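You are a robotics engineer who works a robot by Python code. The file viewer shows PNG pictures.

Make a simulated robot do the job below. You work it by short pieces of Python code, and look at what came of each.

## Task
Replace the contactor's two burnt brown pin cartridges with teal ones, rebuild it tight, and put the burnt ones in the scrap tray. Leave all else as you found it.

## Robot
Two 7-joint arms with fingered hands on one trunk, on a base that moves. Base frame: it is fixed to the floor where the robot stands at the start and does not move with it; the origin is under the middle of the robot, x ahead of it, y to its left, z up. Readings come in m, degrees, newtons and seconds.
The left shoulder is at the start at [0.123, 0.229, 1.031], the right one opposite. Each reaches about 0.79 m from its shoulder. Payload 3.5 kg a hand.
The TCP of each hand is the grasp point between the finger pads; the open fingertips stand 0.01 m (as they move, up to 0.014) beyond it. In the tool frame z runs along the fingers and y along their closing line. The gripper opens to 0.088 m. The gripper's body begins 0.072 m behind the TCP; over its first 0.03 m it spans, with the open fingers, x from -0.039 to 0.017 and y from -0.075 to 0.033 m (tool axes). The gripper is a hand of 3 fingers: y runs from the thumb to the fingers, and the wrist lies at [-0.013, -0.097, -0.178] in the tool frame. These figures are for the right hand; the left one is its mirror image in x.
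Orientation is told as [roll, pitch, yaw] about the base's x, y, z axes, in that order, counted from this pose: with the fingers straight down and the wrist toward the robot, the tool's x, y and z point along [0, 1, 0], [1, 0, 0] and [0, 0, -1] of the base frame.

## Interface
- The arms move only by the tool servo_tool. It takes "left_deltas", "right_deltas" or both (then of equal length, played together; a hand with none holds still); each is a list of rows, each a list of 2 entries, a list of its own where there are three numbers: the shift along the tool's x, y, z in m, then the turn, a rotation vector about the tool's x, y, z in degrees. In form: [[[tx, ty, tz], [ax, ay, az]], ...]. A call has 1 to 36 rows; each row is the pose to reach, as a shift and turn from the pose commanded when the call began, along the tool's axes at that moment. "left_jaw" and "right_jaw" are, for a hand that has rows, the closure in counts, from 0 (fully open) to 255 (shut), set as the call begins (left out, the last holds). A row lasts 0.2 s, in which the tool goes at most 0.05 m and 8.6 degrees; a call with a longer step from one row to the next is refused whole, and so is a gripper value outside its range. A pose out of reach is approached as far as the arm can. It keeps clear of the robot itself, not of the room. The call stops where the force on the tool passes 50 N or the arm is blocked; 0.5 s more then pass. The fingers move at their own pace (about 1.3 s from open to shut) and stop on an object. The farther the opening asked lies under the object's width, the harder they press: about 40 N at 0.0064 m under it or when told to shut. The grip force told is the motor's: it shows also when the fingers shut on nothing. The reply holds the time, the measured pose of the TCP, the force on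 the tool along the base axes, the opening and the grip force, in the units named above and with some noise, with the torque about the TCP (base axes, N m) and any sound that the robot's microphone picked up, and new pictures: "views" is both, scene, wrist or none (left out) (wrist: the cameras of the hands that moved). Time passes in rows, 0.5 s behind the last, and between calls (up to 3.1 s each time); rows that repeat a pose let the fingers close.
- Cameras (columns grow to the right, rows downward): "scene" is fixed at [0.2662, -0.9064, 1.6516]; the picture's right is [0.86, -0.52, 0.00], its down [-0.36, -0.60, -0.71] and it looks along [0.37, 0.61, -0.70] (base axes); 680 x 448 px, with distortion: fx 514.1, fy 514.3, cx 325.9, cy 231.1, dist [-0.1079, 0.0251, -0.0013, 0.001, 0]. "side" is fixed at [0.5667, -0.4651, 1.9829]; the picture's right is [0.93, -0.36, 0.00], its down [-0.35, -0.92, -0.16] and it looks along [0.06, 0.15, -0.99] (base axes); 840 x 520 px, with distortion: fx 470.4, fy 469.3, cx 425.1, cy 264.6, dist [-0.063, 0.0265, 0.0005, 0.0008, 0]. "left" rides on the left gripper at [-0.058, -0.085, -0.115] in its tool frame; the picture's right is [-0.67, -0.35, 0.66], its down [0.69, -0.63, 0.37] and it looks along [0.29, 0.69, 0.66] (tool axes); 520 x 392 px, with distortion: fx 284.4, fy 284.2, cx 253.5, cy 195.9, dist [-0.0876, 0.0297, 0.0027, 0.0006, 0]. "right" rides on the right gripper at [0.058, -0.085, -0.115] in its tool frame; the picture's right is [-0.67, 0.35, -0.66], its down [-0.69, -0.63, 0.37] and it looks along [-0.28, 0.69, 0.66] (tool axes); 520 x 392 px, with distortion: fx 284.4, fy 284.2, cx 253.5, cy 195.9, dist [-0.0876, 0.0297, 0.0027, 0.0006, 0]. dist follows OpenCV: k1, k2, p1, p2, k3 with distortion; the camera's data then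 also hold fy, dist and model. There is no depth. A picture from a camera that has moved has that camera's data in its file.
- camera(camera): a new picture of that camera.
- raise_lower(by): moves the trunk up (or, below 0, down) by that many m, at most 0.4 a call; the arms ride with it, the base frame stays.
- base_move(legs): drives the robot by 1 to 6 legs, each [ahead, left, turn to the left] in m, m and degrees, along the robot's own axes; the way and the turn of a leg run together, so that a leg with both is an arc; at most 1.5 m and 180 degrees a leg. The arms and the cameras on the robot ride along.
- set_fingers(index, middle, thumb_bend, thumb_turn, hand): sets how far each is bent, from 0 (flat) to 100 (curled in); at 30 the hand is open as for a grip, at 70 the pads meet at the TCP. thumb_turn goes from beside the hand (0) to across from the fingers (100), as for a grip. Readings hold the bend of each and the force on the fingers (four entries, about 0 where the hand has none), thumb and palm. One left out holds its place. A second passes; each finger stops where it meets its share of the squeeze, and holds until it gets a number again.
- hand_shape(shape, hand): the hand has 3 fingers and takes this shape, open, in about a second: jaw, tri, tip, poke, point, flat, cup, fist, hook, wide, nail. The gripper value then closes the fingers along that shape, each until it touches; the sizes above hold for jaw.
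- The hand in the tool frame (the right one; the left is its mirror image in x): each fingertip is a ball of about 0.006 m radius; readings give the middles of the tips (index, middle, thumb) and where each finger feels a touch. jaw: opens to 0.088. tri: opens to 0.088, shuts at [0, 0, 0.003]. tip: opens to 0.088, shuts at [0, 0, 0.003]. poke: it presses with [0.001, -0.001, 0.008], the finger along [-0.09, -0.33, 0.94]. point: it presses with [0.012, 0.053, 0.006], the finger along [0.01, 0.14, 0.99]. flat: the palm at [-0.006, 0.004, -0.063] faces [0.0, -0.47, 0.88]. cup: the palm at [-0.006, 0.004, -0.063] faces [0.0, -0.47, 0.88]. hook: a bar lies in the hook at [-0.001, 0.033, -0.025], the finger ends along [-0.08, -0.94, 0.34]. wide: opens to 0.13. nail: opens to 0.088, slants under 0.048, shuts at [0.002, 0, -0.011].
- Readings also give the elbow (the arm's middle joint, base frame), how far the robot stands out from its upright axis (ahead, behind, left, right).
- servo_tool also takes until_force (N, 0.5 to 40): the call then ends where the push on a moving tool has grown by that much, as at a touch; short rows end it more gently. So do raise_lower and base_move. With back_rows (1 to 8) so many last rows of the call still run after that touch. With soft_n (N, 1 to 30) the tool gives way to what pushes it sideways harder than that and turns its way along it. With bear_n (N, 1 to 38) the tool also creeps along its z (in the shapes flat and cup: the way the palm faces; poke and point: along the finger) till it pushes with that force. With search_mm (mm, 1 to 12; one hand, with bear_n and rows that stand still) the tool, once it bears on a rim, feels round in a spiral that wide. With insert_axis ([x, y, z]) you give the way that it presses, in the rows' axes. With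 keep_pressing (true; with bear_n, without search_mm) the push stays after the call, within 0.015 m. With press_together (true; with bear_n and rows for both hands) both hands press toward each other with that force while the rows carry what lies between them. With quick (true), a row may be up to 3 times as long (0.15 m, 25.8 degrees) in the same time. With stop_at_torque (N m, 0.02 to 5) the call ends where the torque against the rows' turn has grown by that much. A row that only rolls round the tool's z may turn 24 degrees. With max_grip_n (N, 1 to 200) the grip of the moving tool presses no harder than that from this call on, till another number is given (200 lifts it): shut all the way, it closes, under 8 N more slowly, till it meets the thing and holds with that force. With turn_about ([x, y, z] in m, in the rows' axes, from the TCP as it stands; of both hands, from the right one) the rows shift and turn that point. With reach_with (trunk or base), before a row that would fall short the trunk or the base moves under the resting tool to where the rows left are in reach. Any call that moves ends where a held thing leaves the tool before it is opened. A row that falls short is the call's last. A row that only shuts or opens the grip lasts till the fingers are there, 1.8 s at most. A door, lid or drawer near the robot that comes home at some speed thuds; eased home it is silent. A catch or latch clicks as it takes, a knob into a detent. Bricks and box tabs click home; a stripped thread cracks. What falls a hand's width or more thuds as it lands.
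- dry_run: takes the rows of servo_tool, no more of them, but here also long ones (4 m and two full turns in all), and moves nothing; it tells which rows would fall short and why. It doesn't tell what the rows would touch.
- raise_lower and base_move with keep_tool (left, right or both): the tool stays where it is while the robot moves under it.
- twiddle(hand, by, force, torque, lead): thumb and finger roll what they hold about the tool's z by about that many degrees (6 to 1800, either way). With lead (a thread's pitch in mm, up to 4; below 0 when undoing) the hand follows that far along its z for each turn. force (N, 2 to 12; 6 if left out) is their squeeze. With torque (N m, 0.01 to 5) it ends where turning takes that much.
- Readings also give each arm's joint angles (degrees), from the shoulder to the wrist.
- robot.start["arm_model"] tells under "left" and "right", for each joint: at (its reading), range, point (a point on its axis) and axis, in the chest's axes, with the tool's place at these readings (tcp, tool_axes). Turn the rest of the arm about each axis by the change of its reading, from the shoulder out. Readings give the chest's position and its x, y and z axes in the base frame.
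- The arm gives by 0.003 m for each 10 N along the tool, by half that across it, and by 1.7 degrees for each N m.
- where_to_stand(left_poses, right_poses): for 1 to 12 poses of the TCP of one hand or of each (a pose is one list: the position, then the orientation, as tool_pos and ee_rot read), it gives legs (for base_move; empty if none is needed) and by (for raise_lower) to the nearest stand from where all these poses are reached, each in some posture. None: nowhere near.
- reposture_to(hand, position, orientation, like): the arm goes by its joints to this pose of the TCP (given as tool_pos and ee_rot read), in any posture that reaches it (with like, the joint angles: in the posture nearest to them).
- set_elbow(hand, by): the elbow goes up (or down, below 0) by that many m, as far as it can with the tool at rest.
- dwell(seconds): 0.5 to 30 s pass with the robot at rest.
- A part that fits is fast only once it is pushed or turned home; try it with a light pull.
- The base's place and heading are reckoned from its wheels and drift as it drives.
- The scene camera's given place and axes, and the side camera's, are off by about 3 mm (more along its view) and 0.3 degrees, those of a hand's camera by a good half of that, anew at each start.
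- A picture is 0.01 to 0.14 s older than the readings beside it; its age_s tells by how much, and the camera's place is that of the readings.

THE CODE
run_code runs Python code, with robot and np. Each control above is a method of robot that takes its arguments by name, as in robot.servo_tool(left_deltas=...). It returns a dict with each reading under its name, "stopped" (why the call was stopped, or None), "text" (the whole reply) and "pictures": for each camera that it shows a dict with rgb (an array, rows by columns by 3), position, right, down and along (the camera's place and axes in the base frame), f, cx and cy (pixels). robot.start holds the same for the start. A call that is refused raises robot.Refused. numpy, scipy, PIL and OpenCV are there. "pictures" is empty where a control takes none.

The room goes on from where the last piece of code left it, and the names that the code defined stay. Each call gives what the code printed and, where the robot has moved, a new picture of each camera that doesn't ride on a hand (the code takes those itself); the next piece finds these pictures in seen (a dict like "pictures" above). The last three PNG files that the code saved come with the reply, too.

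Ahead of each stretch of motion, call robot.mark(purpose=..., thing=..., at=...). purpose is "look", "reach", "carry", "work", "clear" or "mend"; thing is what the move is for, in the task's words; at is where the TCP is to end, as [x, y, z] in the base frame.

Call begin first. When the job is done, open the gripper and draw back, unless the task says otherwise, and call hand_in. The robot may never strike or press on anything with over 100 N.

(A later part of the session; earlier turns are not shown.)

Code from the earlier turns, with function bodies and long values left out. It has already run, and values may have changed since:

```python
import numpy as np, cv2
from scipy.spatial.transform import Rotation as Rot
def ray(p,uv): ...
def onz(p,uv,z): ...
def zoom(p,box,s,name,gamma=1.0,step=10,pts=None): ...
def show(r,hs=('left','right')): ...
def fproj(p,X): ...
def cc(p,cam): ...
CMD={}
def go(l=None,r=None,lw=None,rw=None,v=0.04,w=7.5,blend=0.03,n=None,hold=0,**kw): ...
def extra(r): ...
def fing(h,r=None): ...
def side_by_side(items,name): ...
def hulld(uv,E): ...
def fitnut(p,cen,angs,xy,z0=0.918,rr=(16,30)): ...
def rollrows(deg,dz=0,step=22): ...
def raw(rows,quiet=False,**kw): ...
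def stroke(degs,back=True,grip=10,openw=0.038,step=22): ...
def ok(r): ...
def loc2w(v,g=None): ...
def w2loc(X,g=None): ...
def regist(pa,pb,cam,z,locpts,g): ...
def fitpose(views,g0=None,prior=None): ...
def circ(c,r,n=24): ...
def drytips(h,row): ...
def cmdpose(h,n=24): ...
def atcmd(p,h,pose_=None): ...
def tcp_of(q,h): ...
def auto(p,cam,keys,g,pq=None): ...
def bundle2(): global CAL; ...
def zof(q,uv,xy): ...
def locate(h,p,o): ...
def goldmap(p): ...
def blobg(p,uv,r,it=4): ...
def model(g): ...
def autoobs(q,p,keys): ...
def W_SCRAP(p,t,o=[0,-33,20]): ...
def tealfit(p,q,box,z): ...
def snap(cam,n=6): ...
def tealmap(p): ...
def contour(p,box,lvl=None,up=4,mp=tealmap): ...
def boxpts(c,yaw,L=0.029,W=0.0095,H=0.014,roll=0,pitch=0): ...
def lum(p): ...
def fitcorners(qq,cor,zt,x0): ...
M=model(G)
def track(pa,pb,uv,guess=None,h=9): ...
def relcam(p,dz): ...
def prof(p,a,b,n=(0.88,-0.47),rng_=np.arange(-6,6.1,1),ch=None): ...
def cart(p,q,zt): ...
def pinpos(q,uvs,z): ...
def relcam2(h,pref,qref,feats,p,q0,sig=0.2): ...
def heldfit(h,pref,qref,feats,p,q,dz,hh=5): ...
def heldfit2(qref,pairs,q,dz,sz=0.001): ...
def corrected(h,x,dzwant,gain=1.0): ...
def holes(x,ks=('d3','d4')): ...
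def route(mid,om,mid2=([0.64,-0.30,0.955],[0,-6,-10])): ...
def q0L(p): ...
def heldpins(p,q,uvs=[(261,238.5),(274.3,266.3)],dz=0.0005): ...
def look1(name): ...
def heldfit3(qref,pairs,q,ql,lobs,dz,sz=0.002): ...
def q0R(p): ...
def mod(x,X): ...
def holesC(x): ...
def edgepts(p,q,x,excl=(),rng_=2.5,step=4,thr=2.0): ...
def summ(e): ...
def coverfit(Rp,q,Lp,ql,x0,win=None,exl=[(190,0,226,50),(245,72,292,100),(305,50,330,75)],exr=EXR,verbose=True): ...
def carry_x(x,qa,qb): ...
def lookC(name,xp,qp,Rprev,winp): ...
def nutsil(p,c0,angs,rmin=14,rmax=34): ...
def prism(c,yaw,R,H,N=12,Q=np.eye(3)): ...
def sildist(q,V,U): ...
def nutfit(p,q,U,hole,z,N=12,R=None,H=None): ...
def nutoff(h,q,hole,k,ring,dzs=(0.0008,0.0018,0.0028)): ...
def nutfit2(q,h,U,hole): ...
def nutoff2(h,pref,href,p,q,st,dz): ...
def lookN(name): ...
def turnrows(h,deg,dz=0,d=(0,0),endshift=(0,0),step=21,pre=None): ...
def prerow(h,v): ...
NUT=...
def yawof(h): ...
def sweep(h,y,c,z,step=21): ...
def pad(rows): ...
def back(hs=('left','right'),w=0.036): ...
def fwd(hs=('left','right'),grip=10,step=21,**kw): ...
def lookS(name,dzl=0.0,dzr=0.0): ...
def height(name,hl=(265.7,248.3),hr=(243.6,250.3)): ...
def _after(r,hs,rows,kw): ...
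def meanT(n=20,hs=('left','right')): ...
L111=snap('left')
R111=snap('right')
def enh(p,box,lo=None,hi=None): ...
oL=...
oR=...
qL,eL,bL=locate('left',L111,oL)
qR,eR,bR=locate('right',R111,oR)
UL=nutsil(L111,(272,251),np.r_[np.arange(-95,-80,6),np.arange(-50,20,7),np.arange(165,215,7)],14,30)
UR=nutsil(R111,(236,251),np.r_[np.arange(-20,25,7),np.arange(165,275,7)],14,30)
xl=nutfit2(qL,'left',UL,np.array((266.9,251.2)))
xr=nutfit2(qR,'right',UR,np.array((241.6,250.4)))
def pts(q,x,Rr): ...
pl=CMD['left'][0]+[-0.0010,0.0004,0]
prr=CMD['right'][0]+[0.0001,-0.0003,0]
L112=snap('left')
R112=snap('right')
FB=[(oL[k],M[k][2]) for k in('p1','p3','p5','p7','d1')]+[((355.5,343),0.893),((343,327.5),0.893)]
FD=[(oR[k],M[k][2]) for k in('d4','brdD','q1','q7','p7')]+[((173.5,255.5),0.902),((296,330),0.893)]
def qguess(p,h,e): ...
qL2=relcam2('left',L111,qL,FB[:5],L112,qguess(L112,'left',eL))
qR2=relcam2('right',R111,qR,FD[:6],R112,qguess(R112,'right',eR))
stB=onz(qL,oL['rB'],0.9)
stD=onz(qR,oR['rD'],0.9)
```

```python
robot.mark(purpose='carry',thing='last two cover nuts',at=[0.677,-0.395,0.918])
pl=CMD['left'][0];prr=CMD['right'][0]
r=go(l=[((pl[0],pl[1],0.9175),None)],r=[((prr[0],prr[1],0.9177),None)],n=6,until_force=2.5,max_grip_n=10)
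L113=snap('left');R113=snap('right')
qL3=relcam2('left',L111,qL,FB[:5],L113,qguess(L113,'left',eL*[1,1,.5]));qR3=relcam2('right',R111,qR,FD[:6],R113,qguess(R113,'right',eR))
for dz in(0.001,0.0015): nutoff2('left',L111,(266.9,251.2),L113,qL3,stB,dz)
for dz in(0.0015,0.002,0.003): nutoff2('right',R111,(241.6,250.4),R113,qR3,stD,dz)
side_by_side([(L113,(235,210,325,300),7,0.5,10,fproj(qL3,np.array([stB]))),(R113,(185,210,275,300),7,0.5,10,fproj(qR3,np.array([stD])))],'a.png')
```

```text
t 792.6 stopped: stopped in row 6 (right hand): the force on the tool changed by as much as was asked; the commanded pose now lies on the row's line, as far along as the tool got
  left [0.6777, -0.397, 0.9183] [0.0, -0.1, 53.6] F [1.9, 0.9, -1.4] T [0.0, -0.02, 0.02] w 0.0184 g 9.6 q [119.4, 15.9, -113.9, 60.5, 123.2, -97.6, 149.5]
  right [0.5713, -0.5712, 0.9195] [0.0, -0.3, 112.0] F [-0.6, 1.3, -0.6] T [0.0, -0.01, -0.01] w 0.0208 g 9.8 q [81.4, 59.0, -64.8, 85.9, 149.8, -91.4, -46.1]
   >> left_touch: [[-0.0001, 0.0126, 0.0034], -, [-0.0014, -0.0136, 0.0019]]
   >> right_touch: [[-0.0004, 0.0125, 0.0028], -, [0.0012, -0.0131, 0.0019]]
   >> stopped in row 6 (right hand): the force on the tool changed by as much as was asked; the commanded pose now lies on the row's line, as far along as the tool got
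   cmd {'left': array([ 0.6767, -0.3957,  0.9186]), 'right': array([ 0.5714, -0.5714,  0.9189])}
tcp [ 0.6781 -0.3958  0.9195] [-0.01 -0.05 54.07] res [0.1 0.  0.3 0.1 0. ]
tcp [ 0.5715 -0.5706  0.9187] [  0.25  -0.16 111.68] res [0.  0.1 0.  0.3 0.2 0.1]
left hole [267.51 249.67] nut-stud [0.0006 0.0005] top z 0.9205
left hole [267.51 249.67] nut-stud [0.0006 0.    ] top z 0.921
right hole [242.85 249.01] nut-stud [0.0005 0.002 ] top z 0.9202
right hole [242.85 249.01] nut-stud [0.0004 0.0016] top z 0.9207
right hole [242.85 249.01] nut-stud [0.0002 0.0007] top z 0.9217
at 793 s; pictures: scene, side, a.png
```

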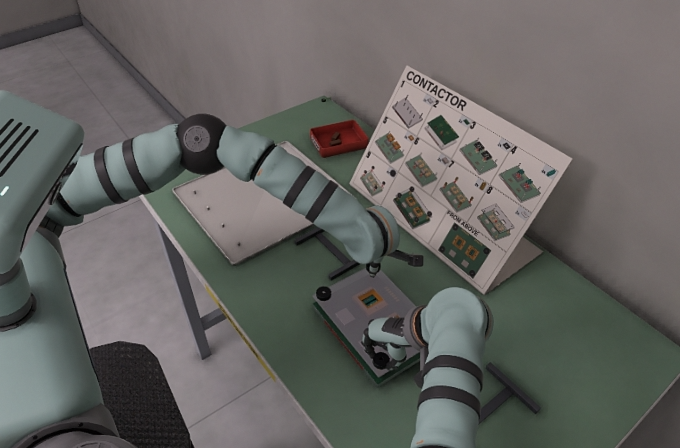

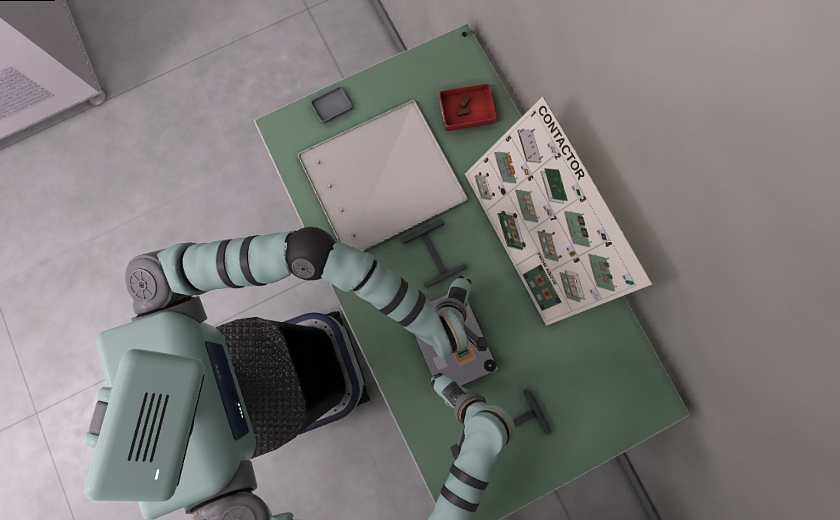

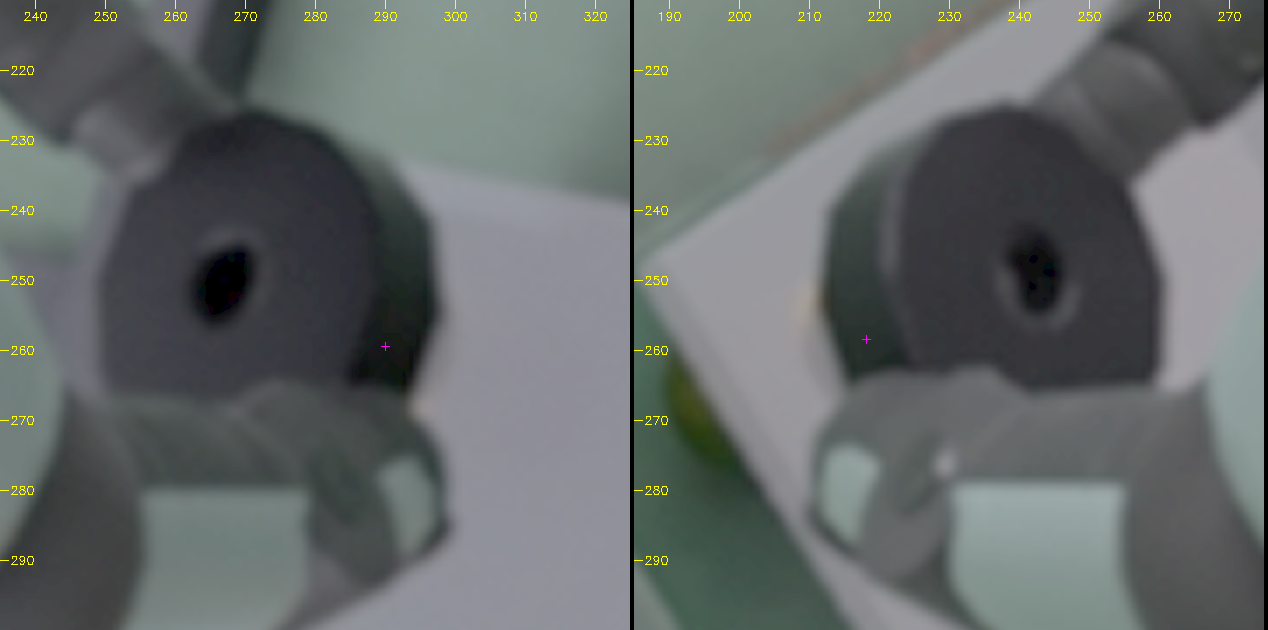

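```python
dL=(0,-0.001);dR=(0.0004,-0.0008)
preL=np.array([0.0002,0.0002,-0.0008]);preR=np.array([-0.0001,0.0003,-0.0012])
rows={'left':[prerow('left',preL)]+turnrows('left',-148,-0.0006,dL,pre=preL),'right':[prerow('right',preR)]+turnrows('right',-148,-0.0006,dR,pre=preR)}
t=robot.dry_run(left_deltas=rows['left'],right_deltas=rows['right'])['text'];print(t)
cS={h:CMD[h][0].copy() for h in CMD}
if t.startswith('every row'):
    robot.mark(purpose='work',thing='last two cover nuts',at=[0.677,-0.397,0.917])
    r=raw(rows,max_grip_n=10,stop_at_torque=0.13);print(CMD['left'][0],CMD['right'][0],yawof('left'),yawof('right'))
    fing('left');fing('right')
    L114=snap('left');R114=snap('right')
    ks=['rB','rA','rC','rD','d1','d2','d3','d4','brdA','brdB','brdC','brdD','p1','p4','p7','q1','q4','q7']
    zoom(L114,(130,60,430,360),3,'a.png',0.6,20,fproj(cc(atcmd(L114,'left'),'left'),np.array([M[k] for k in ks])))
    zoom(R114,(90,60,390,360),3,'b.png',0.6,20,fproj(cc(atcmd(R114,'right'),'right'),np.array([M[k] for k in ks])))
    for h,p in(('left',L114),('right',R114)):
        print(h,{k:u.round(1).tolist() for k in M for u in [fproj(cc(atcmd(p,h),h),M[k])[0]] if 0<u[0]<520 and 0<u[1]<392})
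```

```text
every row is in reach
left fingertips at the last pose, as now bent (base frame): [[0.675, -0.413, 0.914], [0.684, -0.396, 0.967], [0.677, -0.38, 0.915]]
right fingertips at the last pose, as now bent (base frame): [[0.584, -0.582, 0.914], [0.566, -0.577, 0.967], [0.558, -0.562, 0.915]]
t 794.9 stopped: None
  left [0.6782, -0.3983, 0.9171] [0.2, -0.3, -94.5] F [1.6, -2.3, 2.5] T [-0.02, 0.01, 0.03] w 0.0183 g 10.0 q [93.0, 31.5, -68.8, 51.4, 141.2, -82.5, -38.0]
  right [0.5711, -0.5724, 0.9184] [0.1, -0.2, -36.0] F [0.1, 0.2, 2.1] T [-0.03, 0.0, 0.02] w 0.0207 g 10.2 q [104.0, 56.1, -91.6, 117.2, 98.5, -111.0, 157.6]
   >> left_touch: [[0.0001, 0.0122, 0.0034], -, [0.0005, -0.0128, 0.0019]]
   >> right_touch: [[-0.0002, 0.0121, 0.0029], -, [-0.0008, -0.0141, 0.0017]]
[ 0.6763 -0.3973  0.9172] [ 0.5716 -0.5728  0.9171] -94.0 -35.99999999999999
   left tips [[-0.0003, 0.0159, 0.0042], [0.0065, -0.0018, -0.0503], [0.0009, -0.0182, 0.0023]] ff [10.6, 0.1, 0.0, 0.0, 9.0, 0.1] bend [60.0, 100.0, 60.0, 100.0]
   right tips [[0.0002, 0.0154, 0.003], [-0.0064, -0.0019, -0.0502], [-0.0004, -0.0179, 0.002]] ff [10.5, 0.0, 0.0, 0.0, 9.8, 0.0] bend [61.0, 100.0, 60.0, 100.0]
left {'A': [419.9, 82.0], 'B': [268.6, 251.8], 'C': [189.3, 130.7], 'D': [261.8, 34.1], 'd1': [310.4, 179.2], 'd2': [279.5, 151.3], 'd3': [260.4, 134.1], 'd4': [241.5, 117.1], 'brdA': [483.1, 113.0], 'brdD': [289.4, 46.8], 'p1': [272.7, 245.5], 'q1': [235.2, 190.9], 'p2': [268.9, 240.0], 'q2': [232.7, 187.3], 'p3': [265.2, 234.6], 'q3': [230.3, 183.9], 'p4': [261.6, 229.4], 'q4': [228.1, 180.6], 'p5': [258.2, 224.5], 'q5': [225.9, 177.3], 'p6': [255.0, 219.7], 'q6': [223.7, 174.2], 'p7': [251.8, 215.1], 'q7': [221.7, 171.2], 'brdC': [205.6, 154.6], 'brdB': [302.6, 301.3], 's2nr': [260.6, 102.6], 's2fr':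 [232.5, 138.4], 'sh1': [358.1, 126.6], 'sh2': [328.0, 110.1], 'sh3': [383.1, 95.4], 'rA': [427.9, 101.2], 'rB': [285.2, 258.0], 'rC': [201.3, 138.3], 'rD': [272.2, 45.7]}
right {'C': [217.7, 88.3], 'D': [237.2, 250.8], 'd2': [21.7, 104.0], 'd3': [95.5, 124.0], 'd4': [165.9, 143.3], 'brdD': [220.3, 289.6], 'q1': [98.4, 73.9], 'q2': [108.0, 77.4], 'q3': [117.2, 80.9], 'q4': [126.1, 84.2], 'p5': [5.2, 39.2], 'q5': [134.8, 87.4], 'p6': [19.0, 44.4], 'q6': [143.1, 90.5], 'p7': [32.0, 49.3], 'q7': [151.2, 93.5], 'brdC': [203.6, 109.1], 's2nr': [168.0, 183.4], 's2fr': [166.7, 126.0], 'rC': [205.5, 101.2], 'rD': [220.6, 257.1]}
at 795 s; pictures: scene, side, a.png, b.png
```

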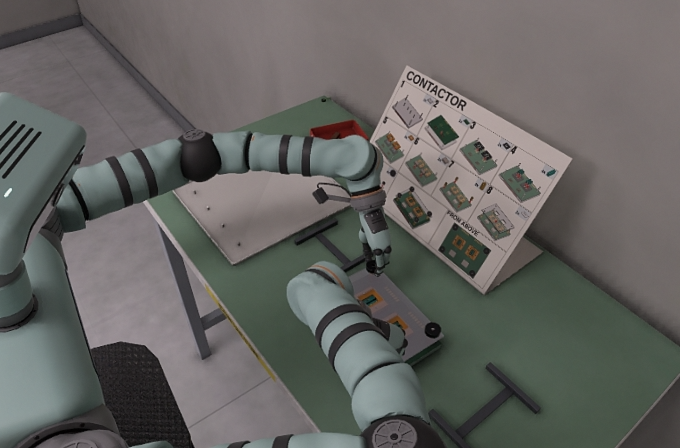

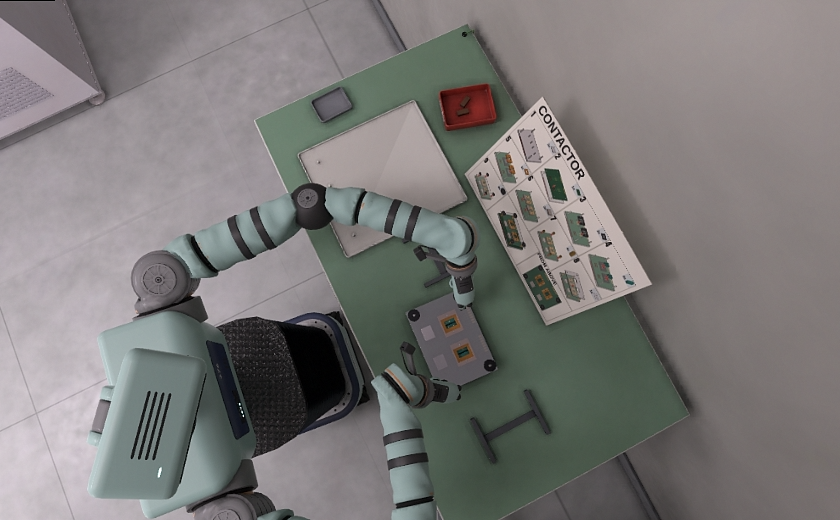

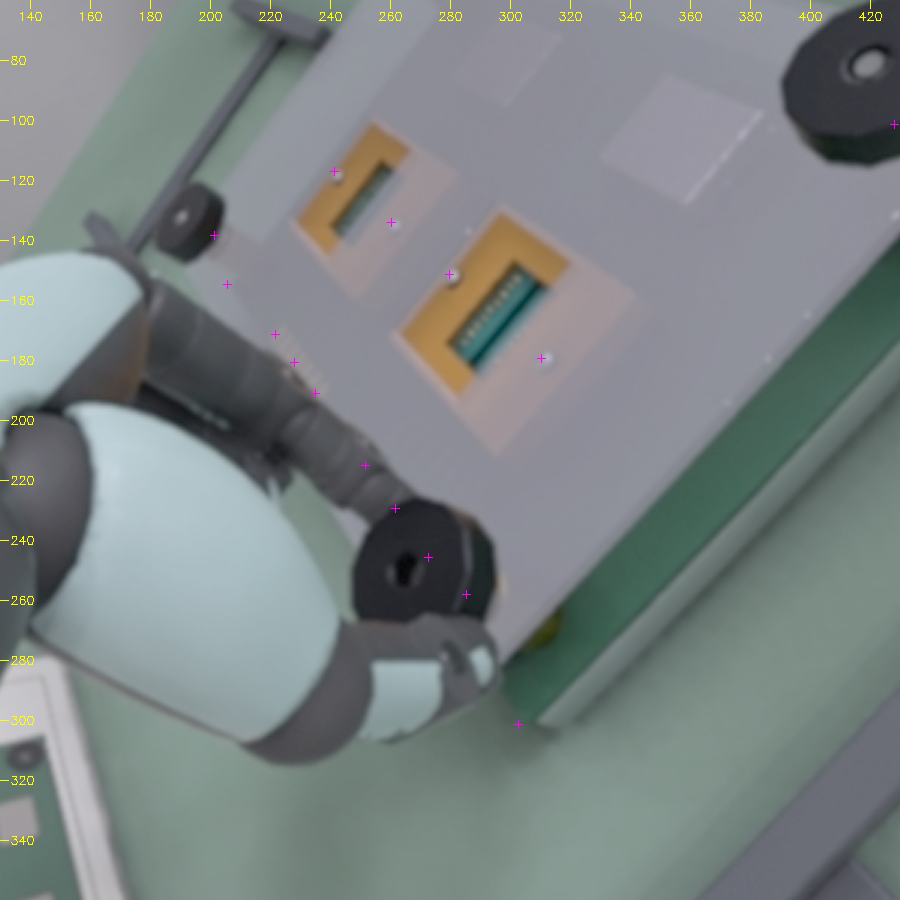

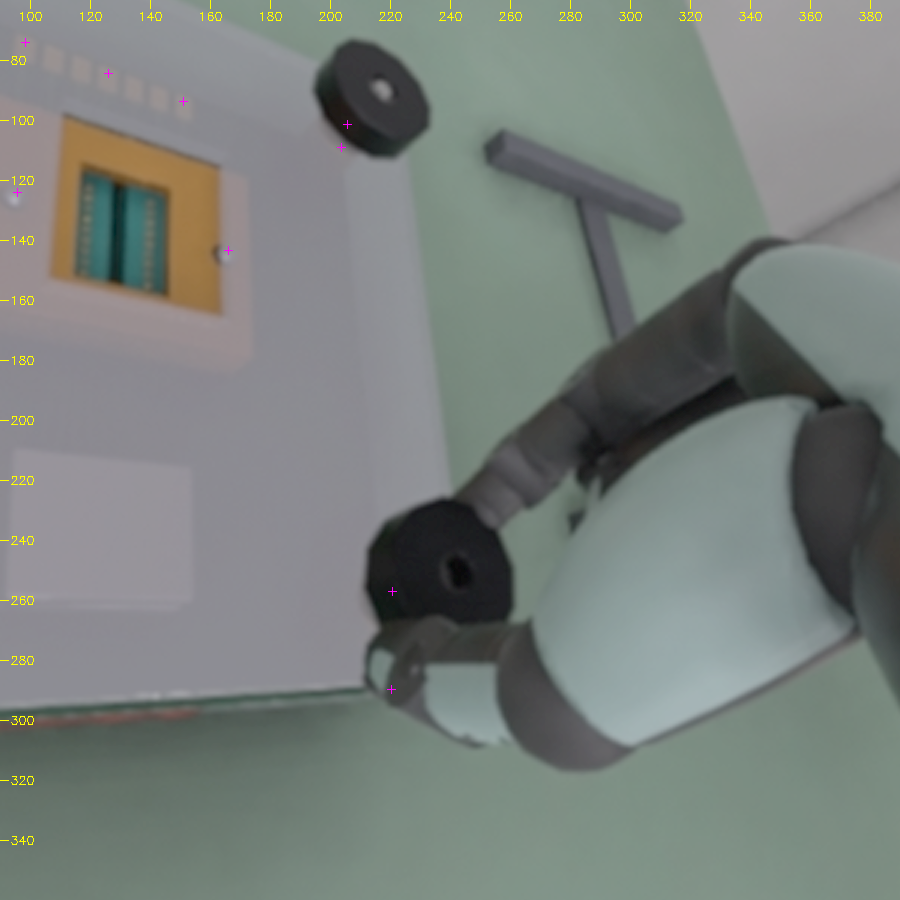

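```python
side_by_side([(enh(L114,(230,105,330,195)),(230,105,330,195),7,1,10),(L114,(180,120,205,145),10,0.6,5),(L114,(405,68,435,95),10,0.6,5)],'a.png')
side_by_side([(enh(R114,(85,65,180,155)),(85,65,180,155),7,1,10),(R114,(205,75,232,102),10,0.6,5)],'b.png')
side_by_side([(L114,(240,220,315,310),8,0.45,5),(R114,(200,220,275,310),8,0.45,5)],'c.png')
```

```text
at 795 s; pictures: a.png, b.png, c.png
```

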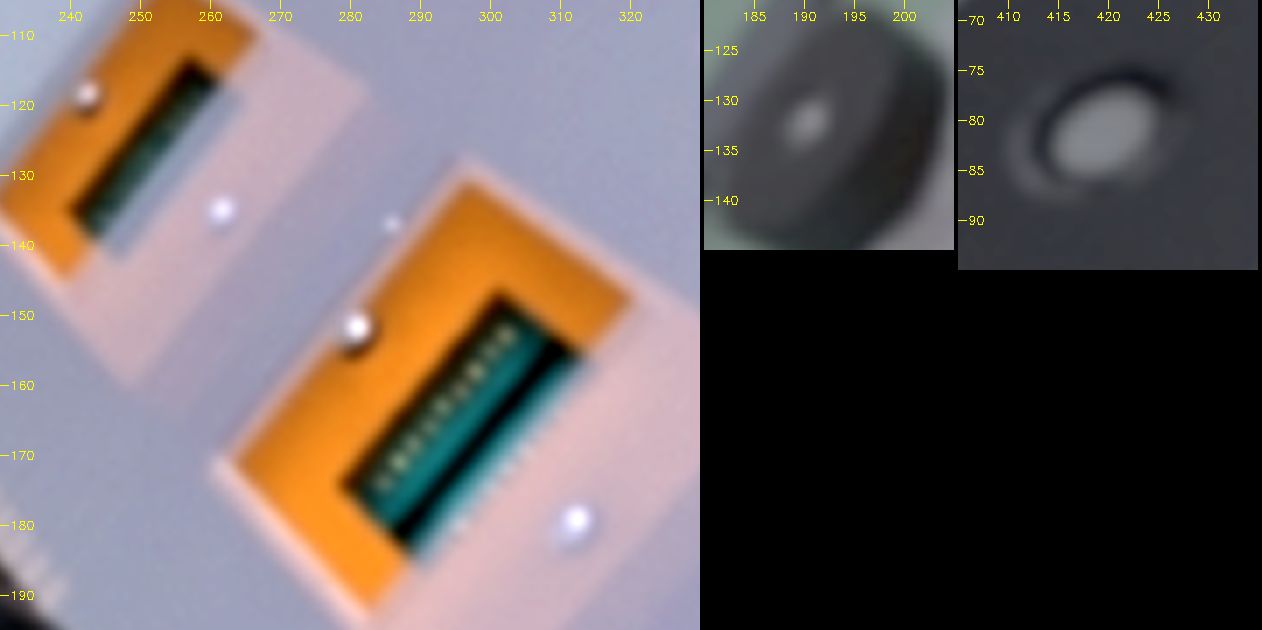

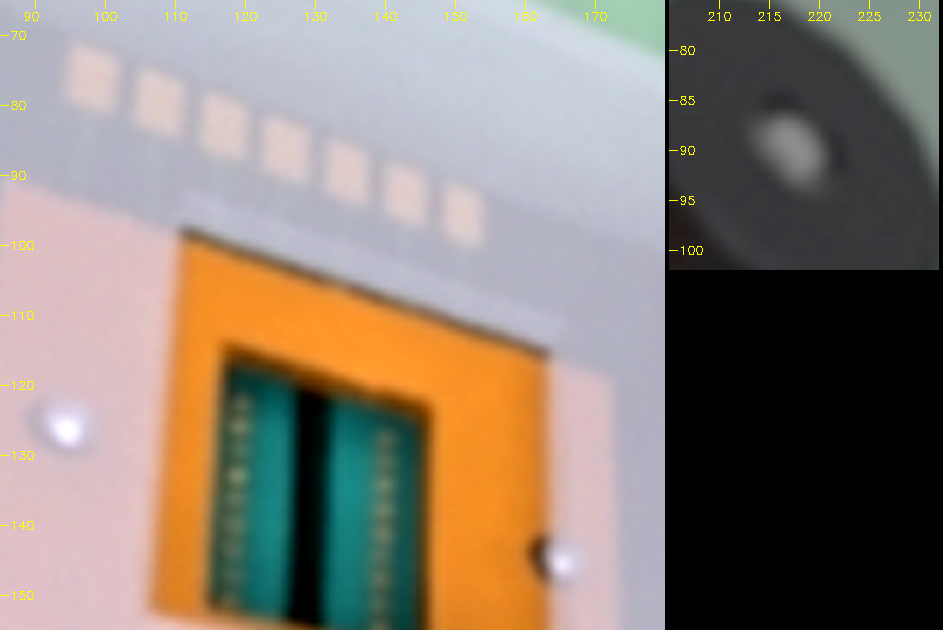

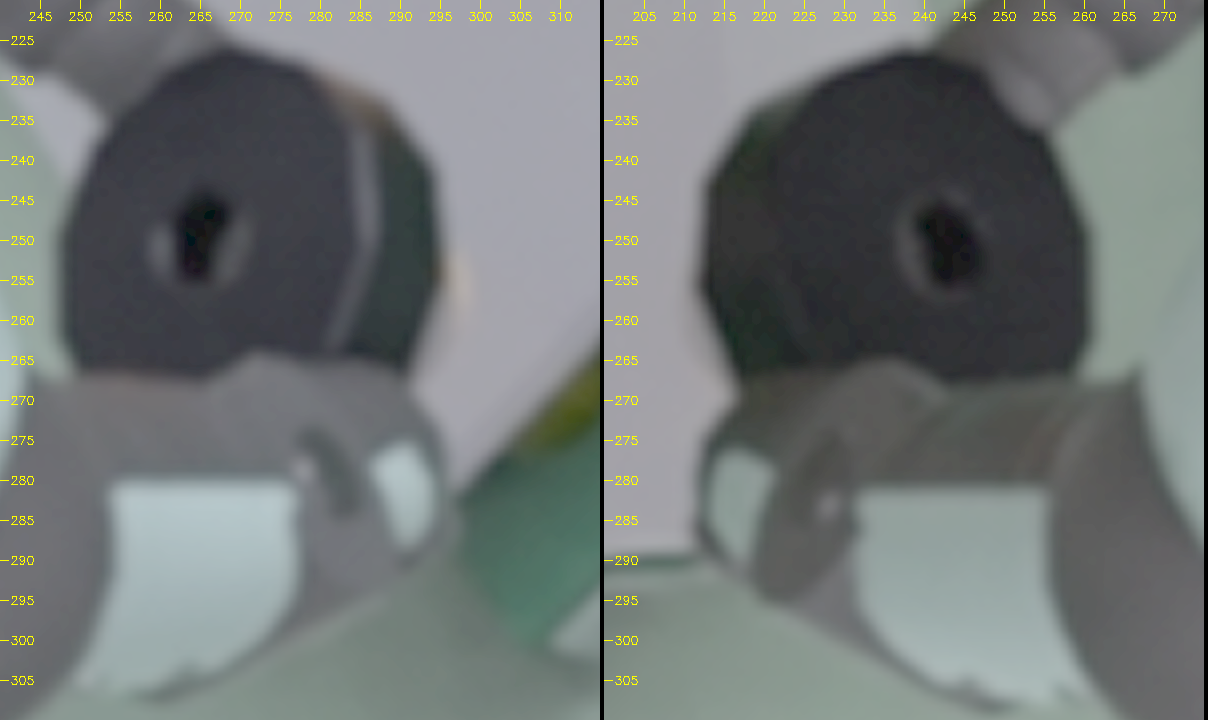

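```python
oL4={'A':(419.4,81.1),'C':(190.4,132.2),'d1':(312.0,179.4),'d2':(280.8,151.8),'d3':(261.6,135),'d4':(242.2,118.4),'brdB':(309.5,301.0)}
oL4.pop('brdB')
oR4={'C':(217.2,90),'d3':(94.3,125.6),'d4':(165,145),'q1':(98.2,76.3),'q3':(117,83),'q5':(134.5,89.8),'q7':(151.2,95.8)}
qL4,eL4,bL4=locate('left',L114,oL4);qR4,eR4,bR4=locate('right',R114,oR4)
def axisz(q,hole,st):
    d=ray(q,hole);p=q['position'];t=((st[:2]-p[:2])@d[:2])/(d[:2]@d[:2]);X=p+t*d;return X
for h,q,e,hole,st in(('left',qL4,eL4,(265.2,249.7),M['B']),('right',qR4,eR4,(242.6,250.3),M['D'])):
    X=axisz(q,hole,st);tc=CMD[h][0]+e
    print(h,'top',X.round(4),'tcp',tc.round(4),'stud in tool',(CMD[h][1].T@(st-tc))[:2].round(4))
print(axisz(qL3,(267.5,249.7),stB),axisz(qR3,(242.85,249.0),stD))
print(NUT)
```

```text
pnp [-0.0005  0.0007 -0.0008  0.0049 -0.0029  0.006 ] 0.56
true-cmd [0.0005 0.     0.0011] [  0.24  -0.2  -94.35]
pnp [ 0.0009 -0.0004 -0.0001  0.0043 -0.0021 -0.0001] 0.57
true-cmd [ 0.0009 -0.0003  0.0007] [  0.16  -0.08 -35.79]
left top [ 0.6772 -0.3968  0.9199] tcp [ 0.6768 -0.3972  0.9183] stud in tool [ 0.0003 -0.0004]
right top [ 0.5715 -0.5719  0.9209] tcp [ 0.5725 -0.5731  0.9178] stud in tool [ 0.0003 -0.0015]
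[ 0.678  -0.3974  0.9211] [ 0.5712 -0.5721  0.9225]
{'left': {'c0': array([ 0.5629, -0.4027]), 'c1': array([ 0.5629, -0.4031]), 'y0': 44, 'y1': -106, 'z': np.float64(0.9151075), 'turned': np.float64(1639.3)}, 'right': {'c0': array([ 0.6836, -0.5685]), 'c1': array([ 0.6841, -0.5677]), 'y0': 100, 'y1': -50, 'z': np.float64(0.9160075), 'turned': np.float64(1639.3)}}
at 795 s; pictures: none, as the robot has not moved
```

```python
NUT={'left':dict(c0=np.array([0.6767,-0.3958]),c1=np.array([0.6766,-0.3978]),y0=56,y1=-94,z=0.9187,turned=148),
     'right':dict(c0=np.array([0.5713,-0.5713]),c1=np.array([0.5715,-0.5728]),y0=112,y1=-38,z=0.9190,turned=148)}
robot.mark(purpose='work',thing='last two cover nuts',at=[0.677,-0.397,0.917])
FB4=[(oL4[k],M[k][2]) for k in('A','C','d1','d2','d3','d4')]
FD4=[(oR4[k],M[k][2]) for k in('C','d3','d4','q1','q3','q7')]
def look1():
    L=snap('left',3);R=snap('right',3)
    ql=relcam2('left',L114,qL4,FB4,L,qguess(L,'left',np.array([0.0005,0,0.0004])));qr=relcam2('right',R114,qR4,FD4,R,qguess(R,'right',np.array([0.0009,-0.0003,0])))
    for h,p,q,ref,href,st in(('left',L,ql,L114,(265.2,249.7),M['B']),('right',R,qr,R114,(242.6,250.3),M['D'])):
        hole=track(ref,p,href,h=7);X=axisz(q,hole,st);tc,Rr=tcp_of(q,h)
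        print('  ',h,'hole',hole.round(1),'top',X.round(4),'in tool',((X-tc)@Rr).round(4))
    return L,R
for i in range(2):
    r=back()
    if not ok(r): break
    if i==0: La,Ra=snap('left',3),snap('right',3)
    r=fwd(stop_at_torque=0.13)
    if not ok(r): break
    Lb,Rb=look1()
side_by_side([(La,(235,210,325,300),6,0.45,10),(Ra,(185,210,275,300),6,0.45,10)],'a.png')
side_by_side([(Lb,(235,210,325,300),6,0.45,10),(Rb,(185,210,275,300),6,0.45,10)],'b.png')
```

```text
801.4 left turned 298 z 0.9185 F [-0.2, -1.1, 0.3] T [0.01, 0.02, 0.02] w 0.0233 g 10.3 [[0.0006, 0.0132, 0.0025], None, [-0.0014, -0.0136, 0.0023]]
801.4 right turned 298 z 0.9182 F [0.4, 2.0, 0.8] T [0.04, 0.03, 0.02] w 0.0202 g 9.4 [[0.0001, 0.0112, 0.0027], None, [0.0003, -0.0137, 0.0018]]
tcp [ 0.6775 -0.397   0.9191] [  0.17  -0.08 -94.23] res [0.  0.1 0.1 0.1 0.1 0.1]
tcp [ 0.5716 -0.5734  0.9189] [  0.06   0.07 -37.78] res [0.1 0.1 0.1 0.1 0.1 0.1]
   left hole [267.2 249.3] top [ 0.6773 -0.3968  0.9195] in tool [-0.0001 -0.0002 -0.0004]
   right hole [240.6 250.3] top [ 0.571  -0.5721  0.9205] in tool [ 0.0007 -0.0013 -0.0016]
807.7 left turned 448 z 0.9185 F [0.2, -1.1, 0.2] T [-0.03, 0.01, 0.02] w 0.023 g 4.3 [[0.0007, 0.0125, 0.0032], None, [-0.0015, -0.0137, 0.0027]]
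807.7 right turned 448 z 0.9181 F [2.6, -1.5, -0.5] T [-0.01, -0.03, 0.03] w 0.019 g 10.0 [[-0.0001, 0.0121, 0.0038], None, [-0.0009, -0.0135, 0.0018]]
tcp [ 0.6779 -0.3977  0.9191] [  0.11  -0.01 -94.18] res [0.  0.2 0.1 0.1 0.1 0.1]
tcp [ 0.5722 -0.5728  0.9181] [ -0.01  -0.   -37.77] res [0.1 0.1 0.  0.1 0.1 0.1]
   left hole [268.4 249.2] top [ 0.6771 -0.3969  0.9195] in tool [-0.0008 -0.0007 -0.0004]
   right hole [242.1 250.6] top [ 0.5713 -0.572   0.9204] in tool [ 0.0001 -0.0012 -0.0023]
at 808 s; pictures: scene, side, a.png, b.png
```

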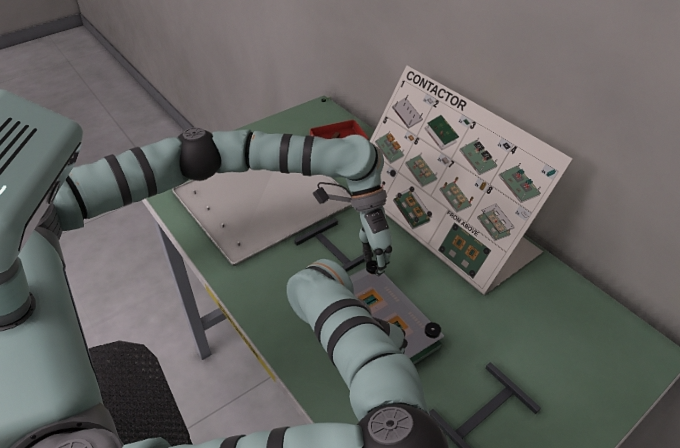

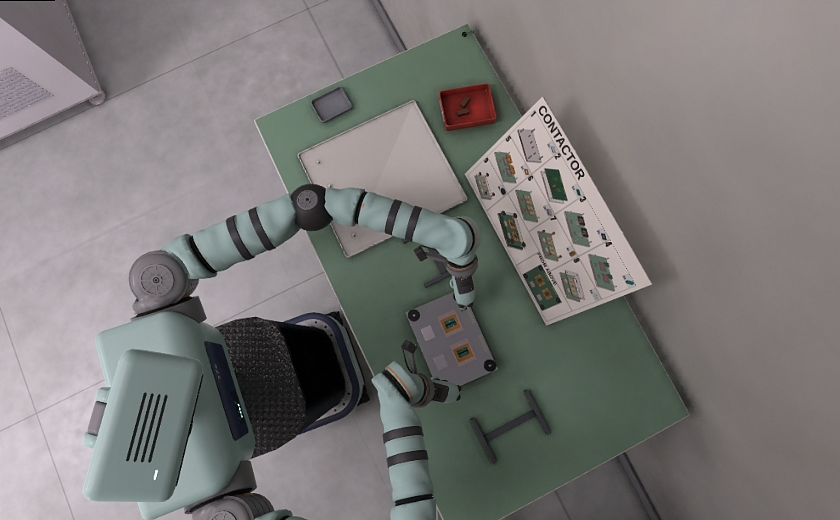

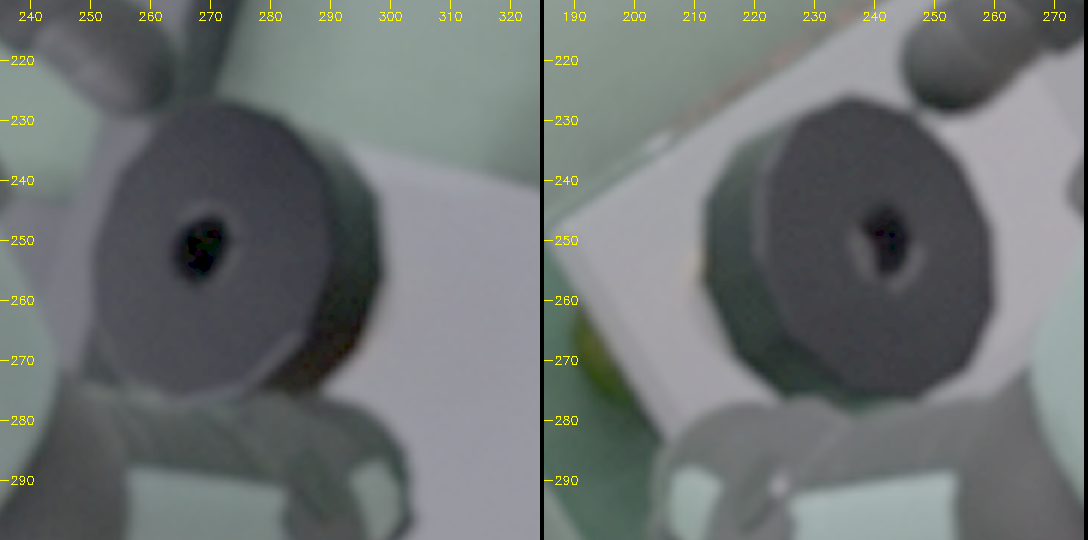

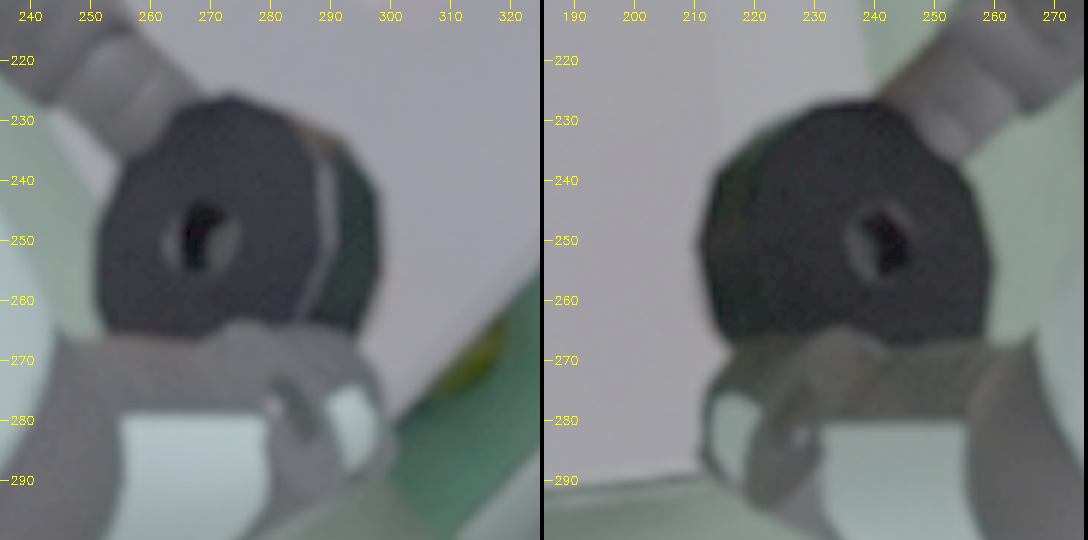

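```python
robot.mark(purpose='work',thing='last two cover nuts',at=[0.677,-0.397,0.916])
NUT['left']['z']-=0.0002
for i in range(6):
    r=back()
    if not ok(r): break
    r=fwd(stop_at_torque=0.13)
    if not ok(r): break
    if i%2==1: Lb,Rb=look1()
    if min(r['left_gripper_width'],r['right_gripper_width'])<0.016: print('thin');break
Lb,Rb=snap('left'),snap('right')
side_by_side([(Lb,(235,210,325,300),6,0.45,10),(Rb,(185,210,275,300),6,0.45,10)],'b.png');print(NUT)
```

```text
814.7 left turned 598 z 0.9174 F [0.3, -0.9, 0.0] T [-0.04, 0.0, 0.04] w 0.022 g 10.1 [[0.0018, 0.0117, 0.0032], None, [-0.0007, -0.0144, 0.002]]
814.7 right turned 598 z 0.9184 F [0.2, -0.7, 1.1] T [-0.03, 0.03, 0.04] w 0.0212 g 10.1 [[0.0011, 0.0117, 0.0032], None, [-0.001, -0.0147, 0.002]]
822.8 left turned 748 z 0.9173 F [3.2, -0.6, 0.5] T [-0.01, -0.03, 0.03] w 0.0226 g 10.2 [[-0.0002, 0.0132, 0.0026], None, [-0.0002, -0.0139, 0.0021]]
822.8 right turned 748 z 0.9179 F [2.3, 1.6, 1.0] T [-0.02, 0.0, 0.01] w 0.0229 g 10.4 [[0.0013, 0.0126, 0.003], None, [-0.0003, -0.0127, 0.0021]]
tcp [ 0.6774 -0.3971  0.9181] [ -0.07   0.07 -93.99] res [0.  0.  0.1 0.1 0.2 0.1]
tcp [ 0.572  -0.5726  0.9173] [  0.1    0.01 -37.98] res [0.1 0.1 0.  0.1 0.1 0.1]
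   left hole [266.5 248.6] top [ 0.677  -0.3969  0.9193] in tool [-0.0004 -0.0002 -0.0012]
   right hole [243.6 250.2] top [ 0.5711 -0.5721  0.9204] in tool [-0.0001 -0.0011 -0.0032]
830.3 left turned 898 z 0.9165 F [3.1, -3.9, 0.2] T [-0.04, 0.02, -0.02] w 0.0227 g 10.1 [[-0.0002, 0.012, 0.0037], None, [0.0006, -0.0139, 0.0021]]
830.3 right turned 898 z 0.9163 F [-0.8, -0.4, 0.6] T [0.0, 0.02, 0.04] w 0.0199 g 10.2 [[0.001, 0.0131, 0.0029], None, [-0.0015, -0.013, 0.0027]]
837.2 left turned 1048 z 0.9171 F [0.2, -1.7, 1.7] T [-0.04, -0.01, -0.01] w 0.0197 g 10.1 [[0.0, 0.0138, 0.0041], None, [-0.0004, -0.0127, 0.0016]]
837.2 right turned 1048 z 0.9169 F [-1.2, 0.2, 0.6] T [-0.01, 0.0, 0.02] w 0.0221 g 4.5 [[0.0008, 0.0119, 0.0027], None, [0.0006, -0.014, 0.0032]]
tcp [ 0.6769 -0.3969  0.9172] [  0.19  -0.11 -94.28] res [0.  0.2 0.  0.1 0.2 0.1]
tcp [ 0.5718 -0.573   0.916 ] [  0.12   0.07 -37.98] res [0.1 0.  0.1 0.  0.1 0. ]
   left hole [264.7 248.3] top [ 0.6769 -0.397   0.9193] in tool [ 0.      0.0001 -0.0021]
   right hole [244.5 249.4] top [ 0.571  -0.5721  0.9204] in tool [ 0.0002 -0.0012 -0.0044]
844.4 left turned 1198 z 0.9151 F [4.1, -3.7, 0.2] T [-0.01, 0.0, 0.01] w 0.0216 g 10.0 [[-0.0018, 0.0141, 0.0038], None, [0.0021, -0.0128, 0.0018]]
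844.4 right turned 1198 z 0.9156 F [0.4, 1.7, -0.3] T [0.0, 0.05, 0.0] w 0.022 g 5.0 [[0.0006, 0.0119, 0.0035], None, [0.0003, -0.0138, 0.0035]]
852.3 left turned 1348 z 0.9148 F [0.4, -2.2, 0.5] T [-0.03, -0.01, 0.04] w 0.0207 g 10.2 [[0.0002, 0.0134, 0.0025], None, [-0.0011, -0.0127, 0.0028]]
852.3 right turned 1348 z 0.9153 F [0.6, 0.6, -0.2] T [0.02, 0.0, 0.03] w 0.0233 g 4.8 [[0.0, 0.0118, 0.0037], None, [0.0003, -0.0136, 0.0024]]
tcp [ 0.678  -0.3966  0.916 ] [  0.06   0.06 -94.17] res [0.1 0.2 0.1 0.1 0.1 0.2]
tcp [ 0.5718 -0.573   0.9154] [  0.14   0.22 -37.81] res [0.1 0.1 0.2 0.1 0.1 0.1]
   left hole [264.1 245.9] top [ 0.677  -0.397   0.9195] in tool [-0.001   0.0005 -0.0035]
   right hole [245.8 249.4] top [ 0.5708 -0.5722  0.9208] in tool [ 0.0001 -0.0014 -0.0054]
{'left': {'c0': array([ 0.6767, -0.3958]), 'c1': array([ 0.6766, -0.3978]), 'y0': 56, 'y1': -94, 'z': np.float64(0.915166666666667), 'turned': np.float64(1348.0)}, 'right': {'c0': array([ 0.5713, -0.5713]), 'c1': array([ 0.5715, -0.5728]), 'y0': 112, 'y1': -38, 'z': np.float64(0.9156666666666671), 'turned': np.float64(1348.0)}}
at 852 s; pictures: scene, side, b.png
```

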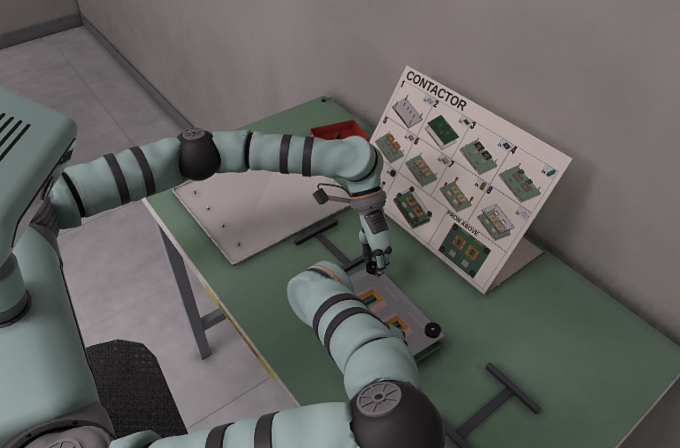

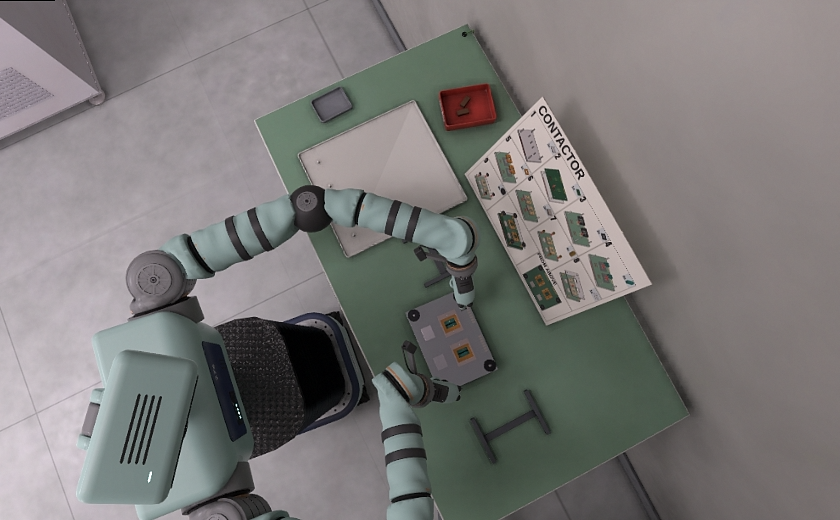

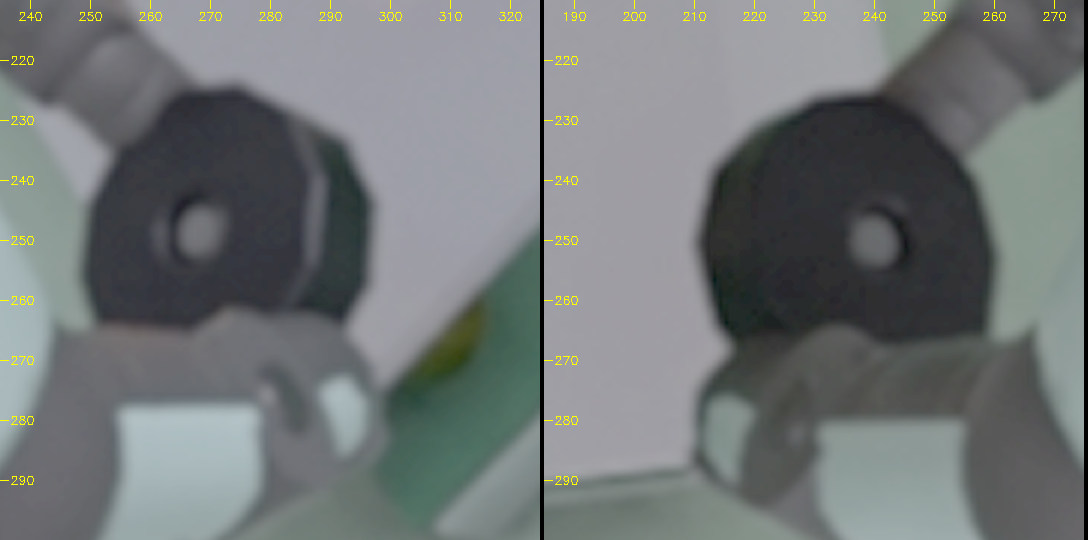

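```python
ql=relcam2('left',L114,qL4,FB4,Lb,qguess(Lb,'left',np.array([0.0005,0,0.0004])));qr=relcam2('right',R114,qR4,FD4,Rb,qguess(Rb,'right',np.array([0.0009,-0.0003,0])))
print(axisz(ql,(266.8,247.7),M['B']),axisz(qr,(241.8,249.5),M['D']))
NUT['left']['c1']=np.array([0.6769,-0.3984])
robot.mark(purpose='work',thing='last two cover nuts',at=[0.677,-0.397,0.9152])
for i in range(2):
    NUT['left']['z']=0.9155;NUT['right']['z']=0.9163
    r=back()
    if not ok(r): break
    La,Ra=snap('left',3),snap('right',3)
    r=fwd(grip=12,step=21 if i==0 else 15,stop_at_torque=0.13)
    if not ok(r): break
Lb,Rb=snap('left'),snap('right')
side_by_side([(La,(235,210,325,300),6,0.45,10),(Ra,(185,210,275,300),6,0.45,10)],'a.png')
side_by_side([(Lb,(235,210,325,300),6,0.45,10),(Rb,(185,210,275,300),6,0.45,10)],'b.png');print(NUT,yawof('left'),yawof('right'));show(r)
```

```text
tcp [ 0.678  -0.3966  0.916 ] [  0.06   0.06 -94.17] res [0.1 0.2 0.1 0.1 0.1 0.2]
tcp [ 0.5718 -0.573   0.9153] [  0.15   0.2  -37.81] res [0.1 0.1 0.2 0.1 0.1 0.1]
[ 0.6773 -0.3968  0.917 ] [ 0.5714 -0.572   0.9178]
859.6 left turned 1498 z 0.9162 F [0.4, -0.1, 0.0] T [-0.04, 0.01, 0.05] w 0.0219 g 11.8 [[-0.0003, 0.0134, 0.0031], None, [-0.0016, -0.0131, 0.0016]]
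859.6 right turned 1498 z 0.9153 F [-0.5, 1.5, 0.4] T [0.03, 0.01, 0.06] w 0.0238 g 12.1 [[0.0012, 0.0133, 0.0022], None, [-0.0001, -0.0135, 0.0025]]
867.6 left turned 1647 z 0.9149 F [2.2, -1.8, -0.6] T [0.03, 0.01, 0.17] w 0.0223 g 11.2 [[-0.0009, 0.0136, 0.0031], None, [-0.0026, -0.0142, 0.002]]
867.6 right turned 1646 z 0.9151 F [1.5, 0.2, -0.2] T [0.02, -0.04, 0.1] w 0.0211 g 12.2 [[-0.0001, 0.0129, 0.0028], None, [-0.0021, -0.0133, 0.0021]]
   >> left_touch: [[-0.0009, 0.0136, 0.0031], -, [-0.0026, -0.0142, 0.002]]
   >> right_touch: [[-0.0001, 0.0129, 0.0028], -, [-0.0021, -0.0133, 0.0021]]
   >> stopped in row 12 (left hand): the torque grew by the amount asked; the commanded pose is now the measured one
{'left': {'c0': array([ 0.6767, -0.3958]), 'c1': array([ 0.6769, -0.3984]), 'y0': 56, 'y1': -94, 'z': np.float64(0.9150866666666666), 'turned': np.float64(1646.8)}, 'right': {'c0': array([ 0.5713, -0.5713]), 'c1': array([ 0.5715, -0.5728]), 'y0': 112, 'y1': -38, 'z': np.float64(0.9158877777777777), 'turned': np.float64(1646.4)}} -92.79999999999998 -36.4
t 867.6 stopped: stopped in row 12 (left hand): the torque grew by the amount asked; the commanded pose is now the measured one
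  left [0.678, -0.3988, 0.9149] [-0.1, -0.4, -92.8] F [2.2, -1.8, -0.6] T [0.03, 0.01, 0.17] w 0.0223 g 11.2 q [92.1, 30.6, -70.5, 49.9, 141.4, -80.3, -38.8]
  right [0.5705, -0.5718, 0.9151] [0.4, 0.2, -36.4] F [1.5, 0.2, -0.2] T [0.02, -0.04, 0.1] w 0.0211 g 12.2 q [114.5, 53.3, -107.2, 116.1, 95.7, -95.9, 156.3]
at 868 s; pictures: scene, side, a.png, b.png
```

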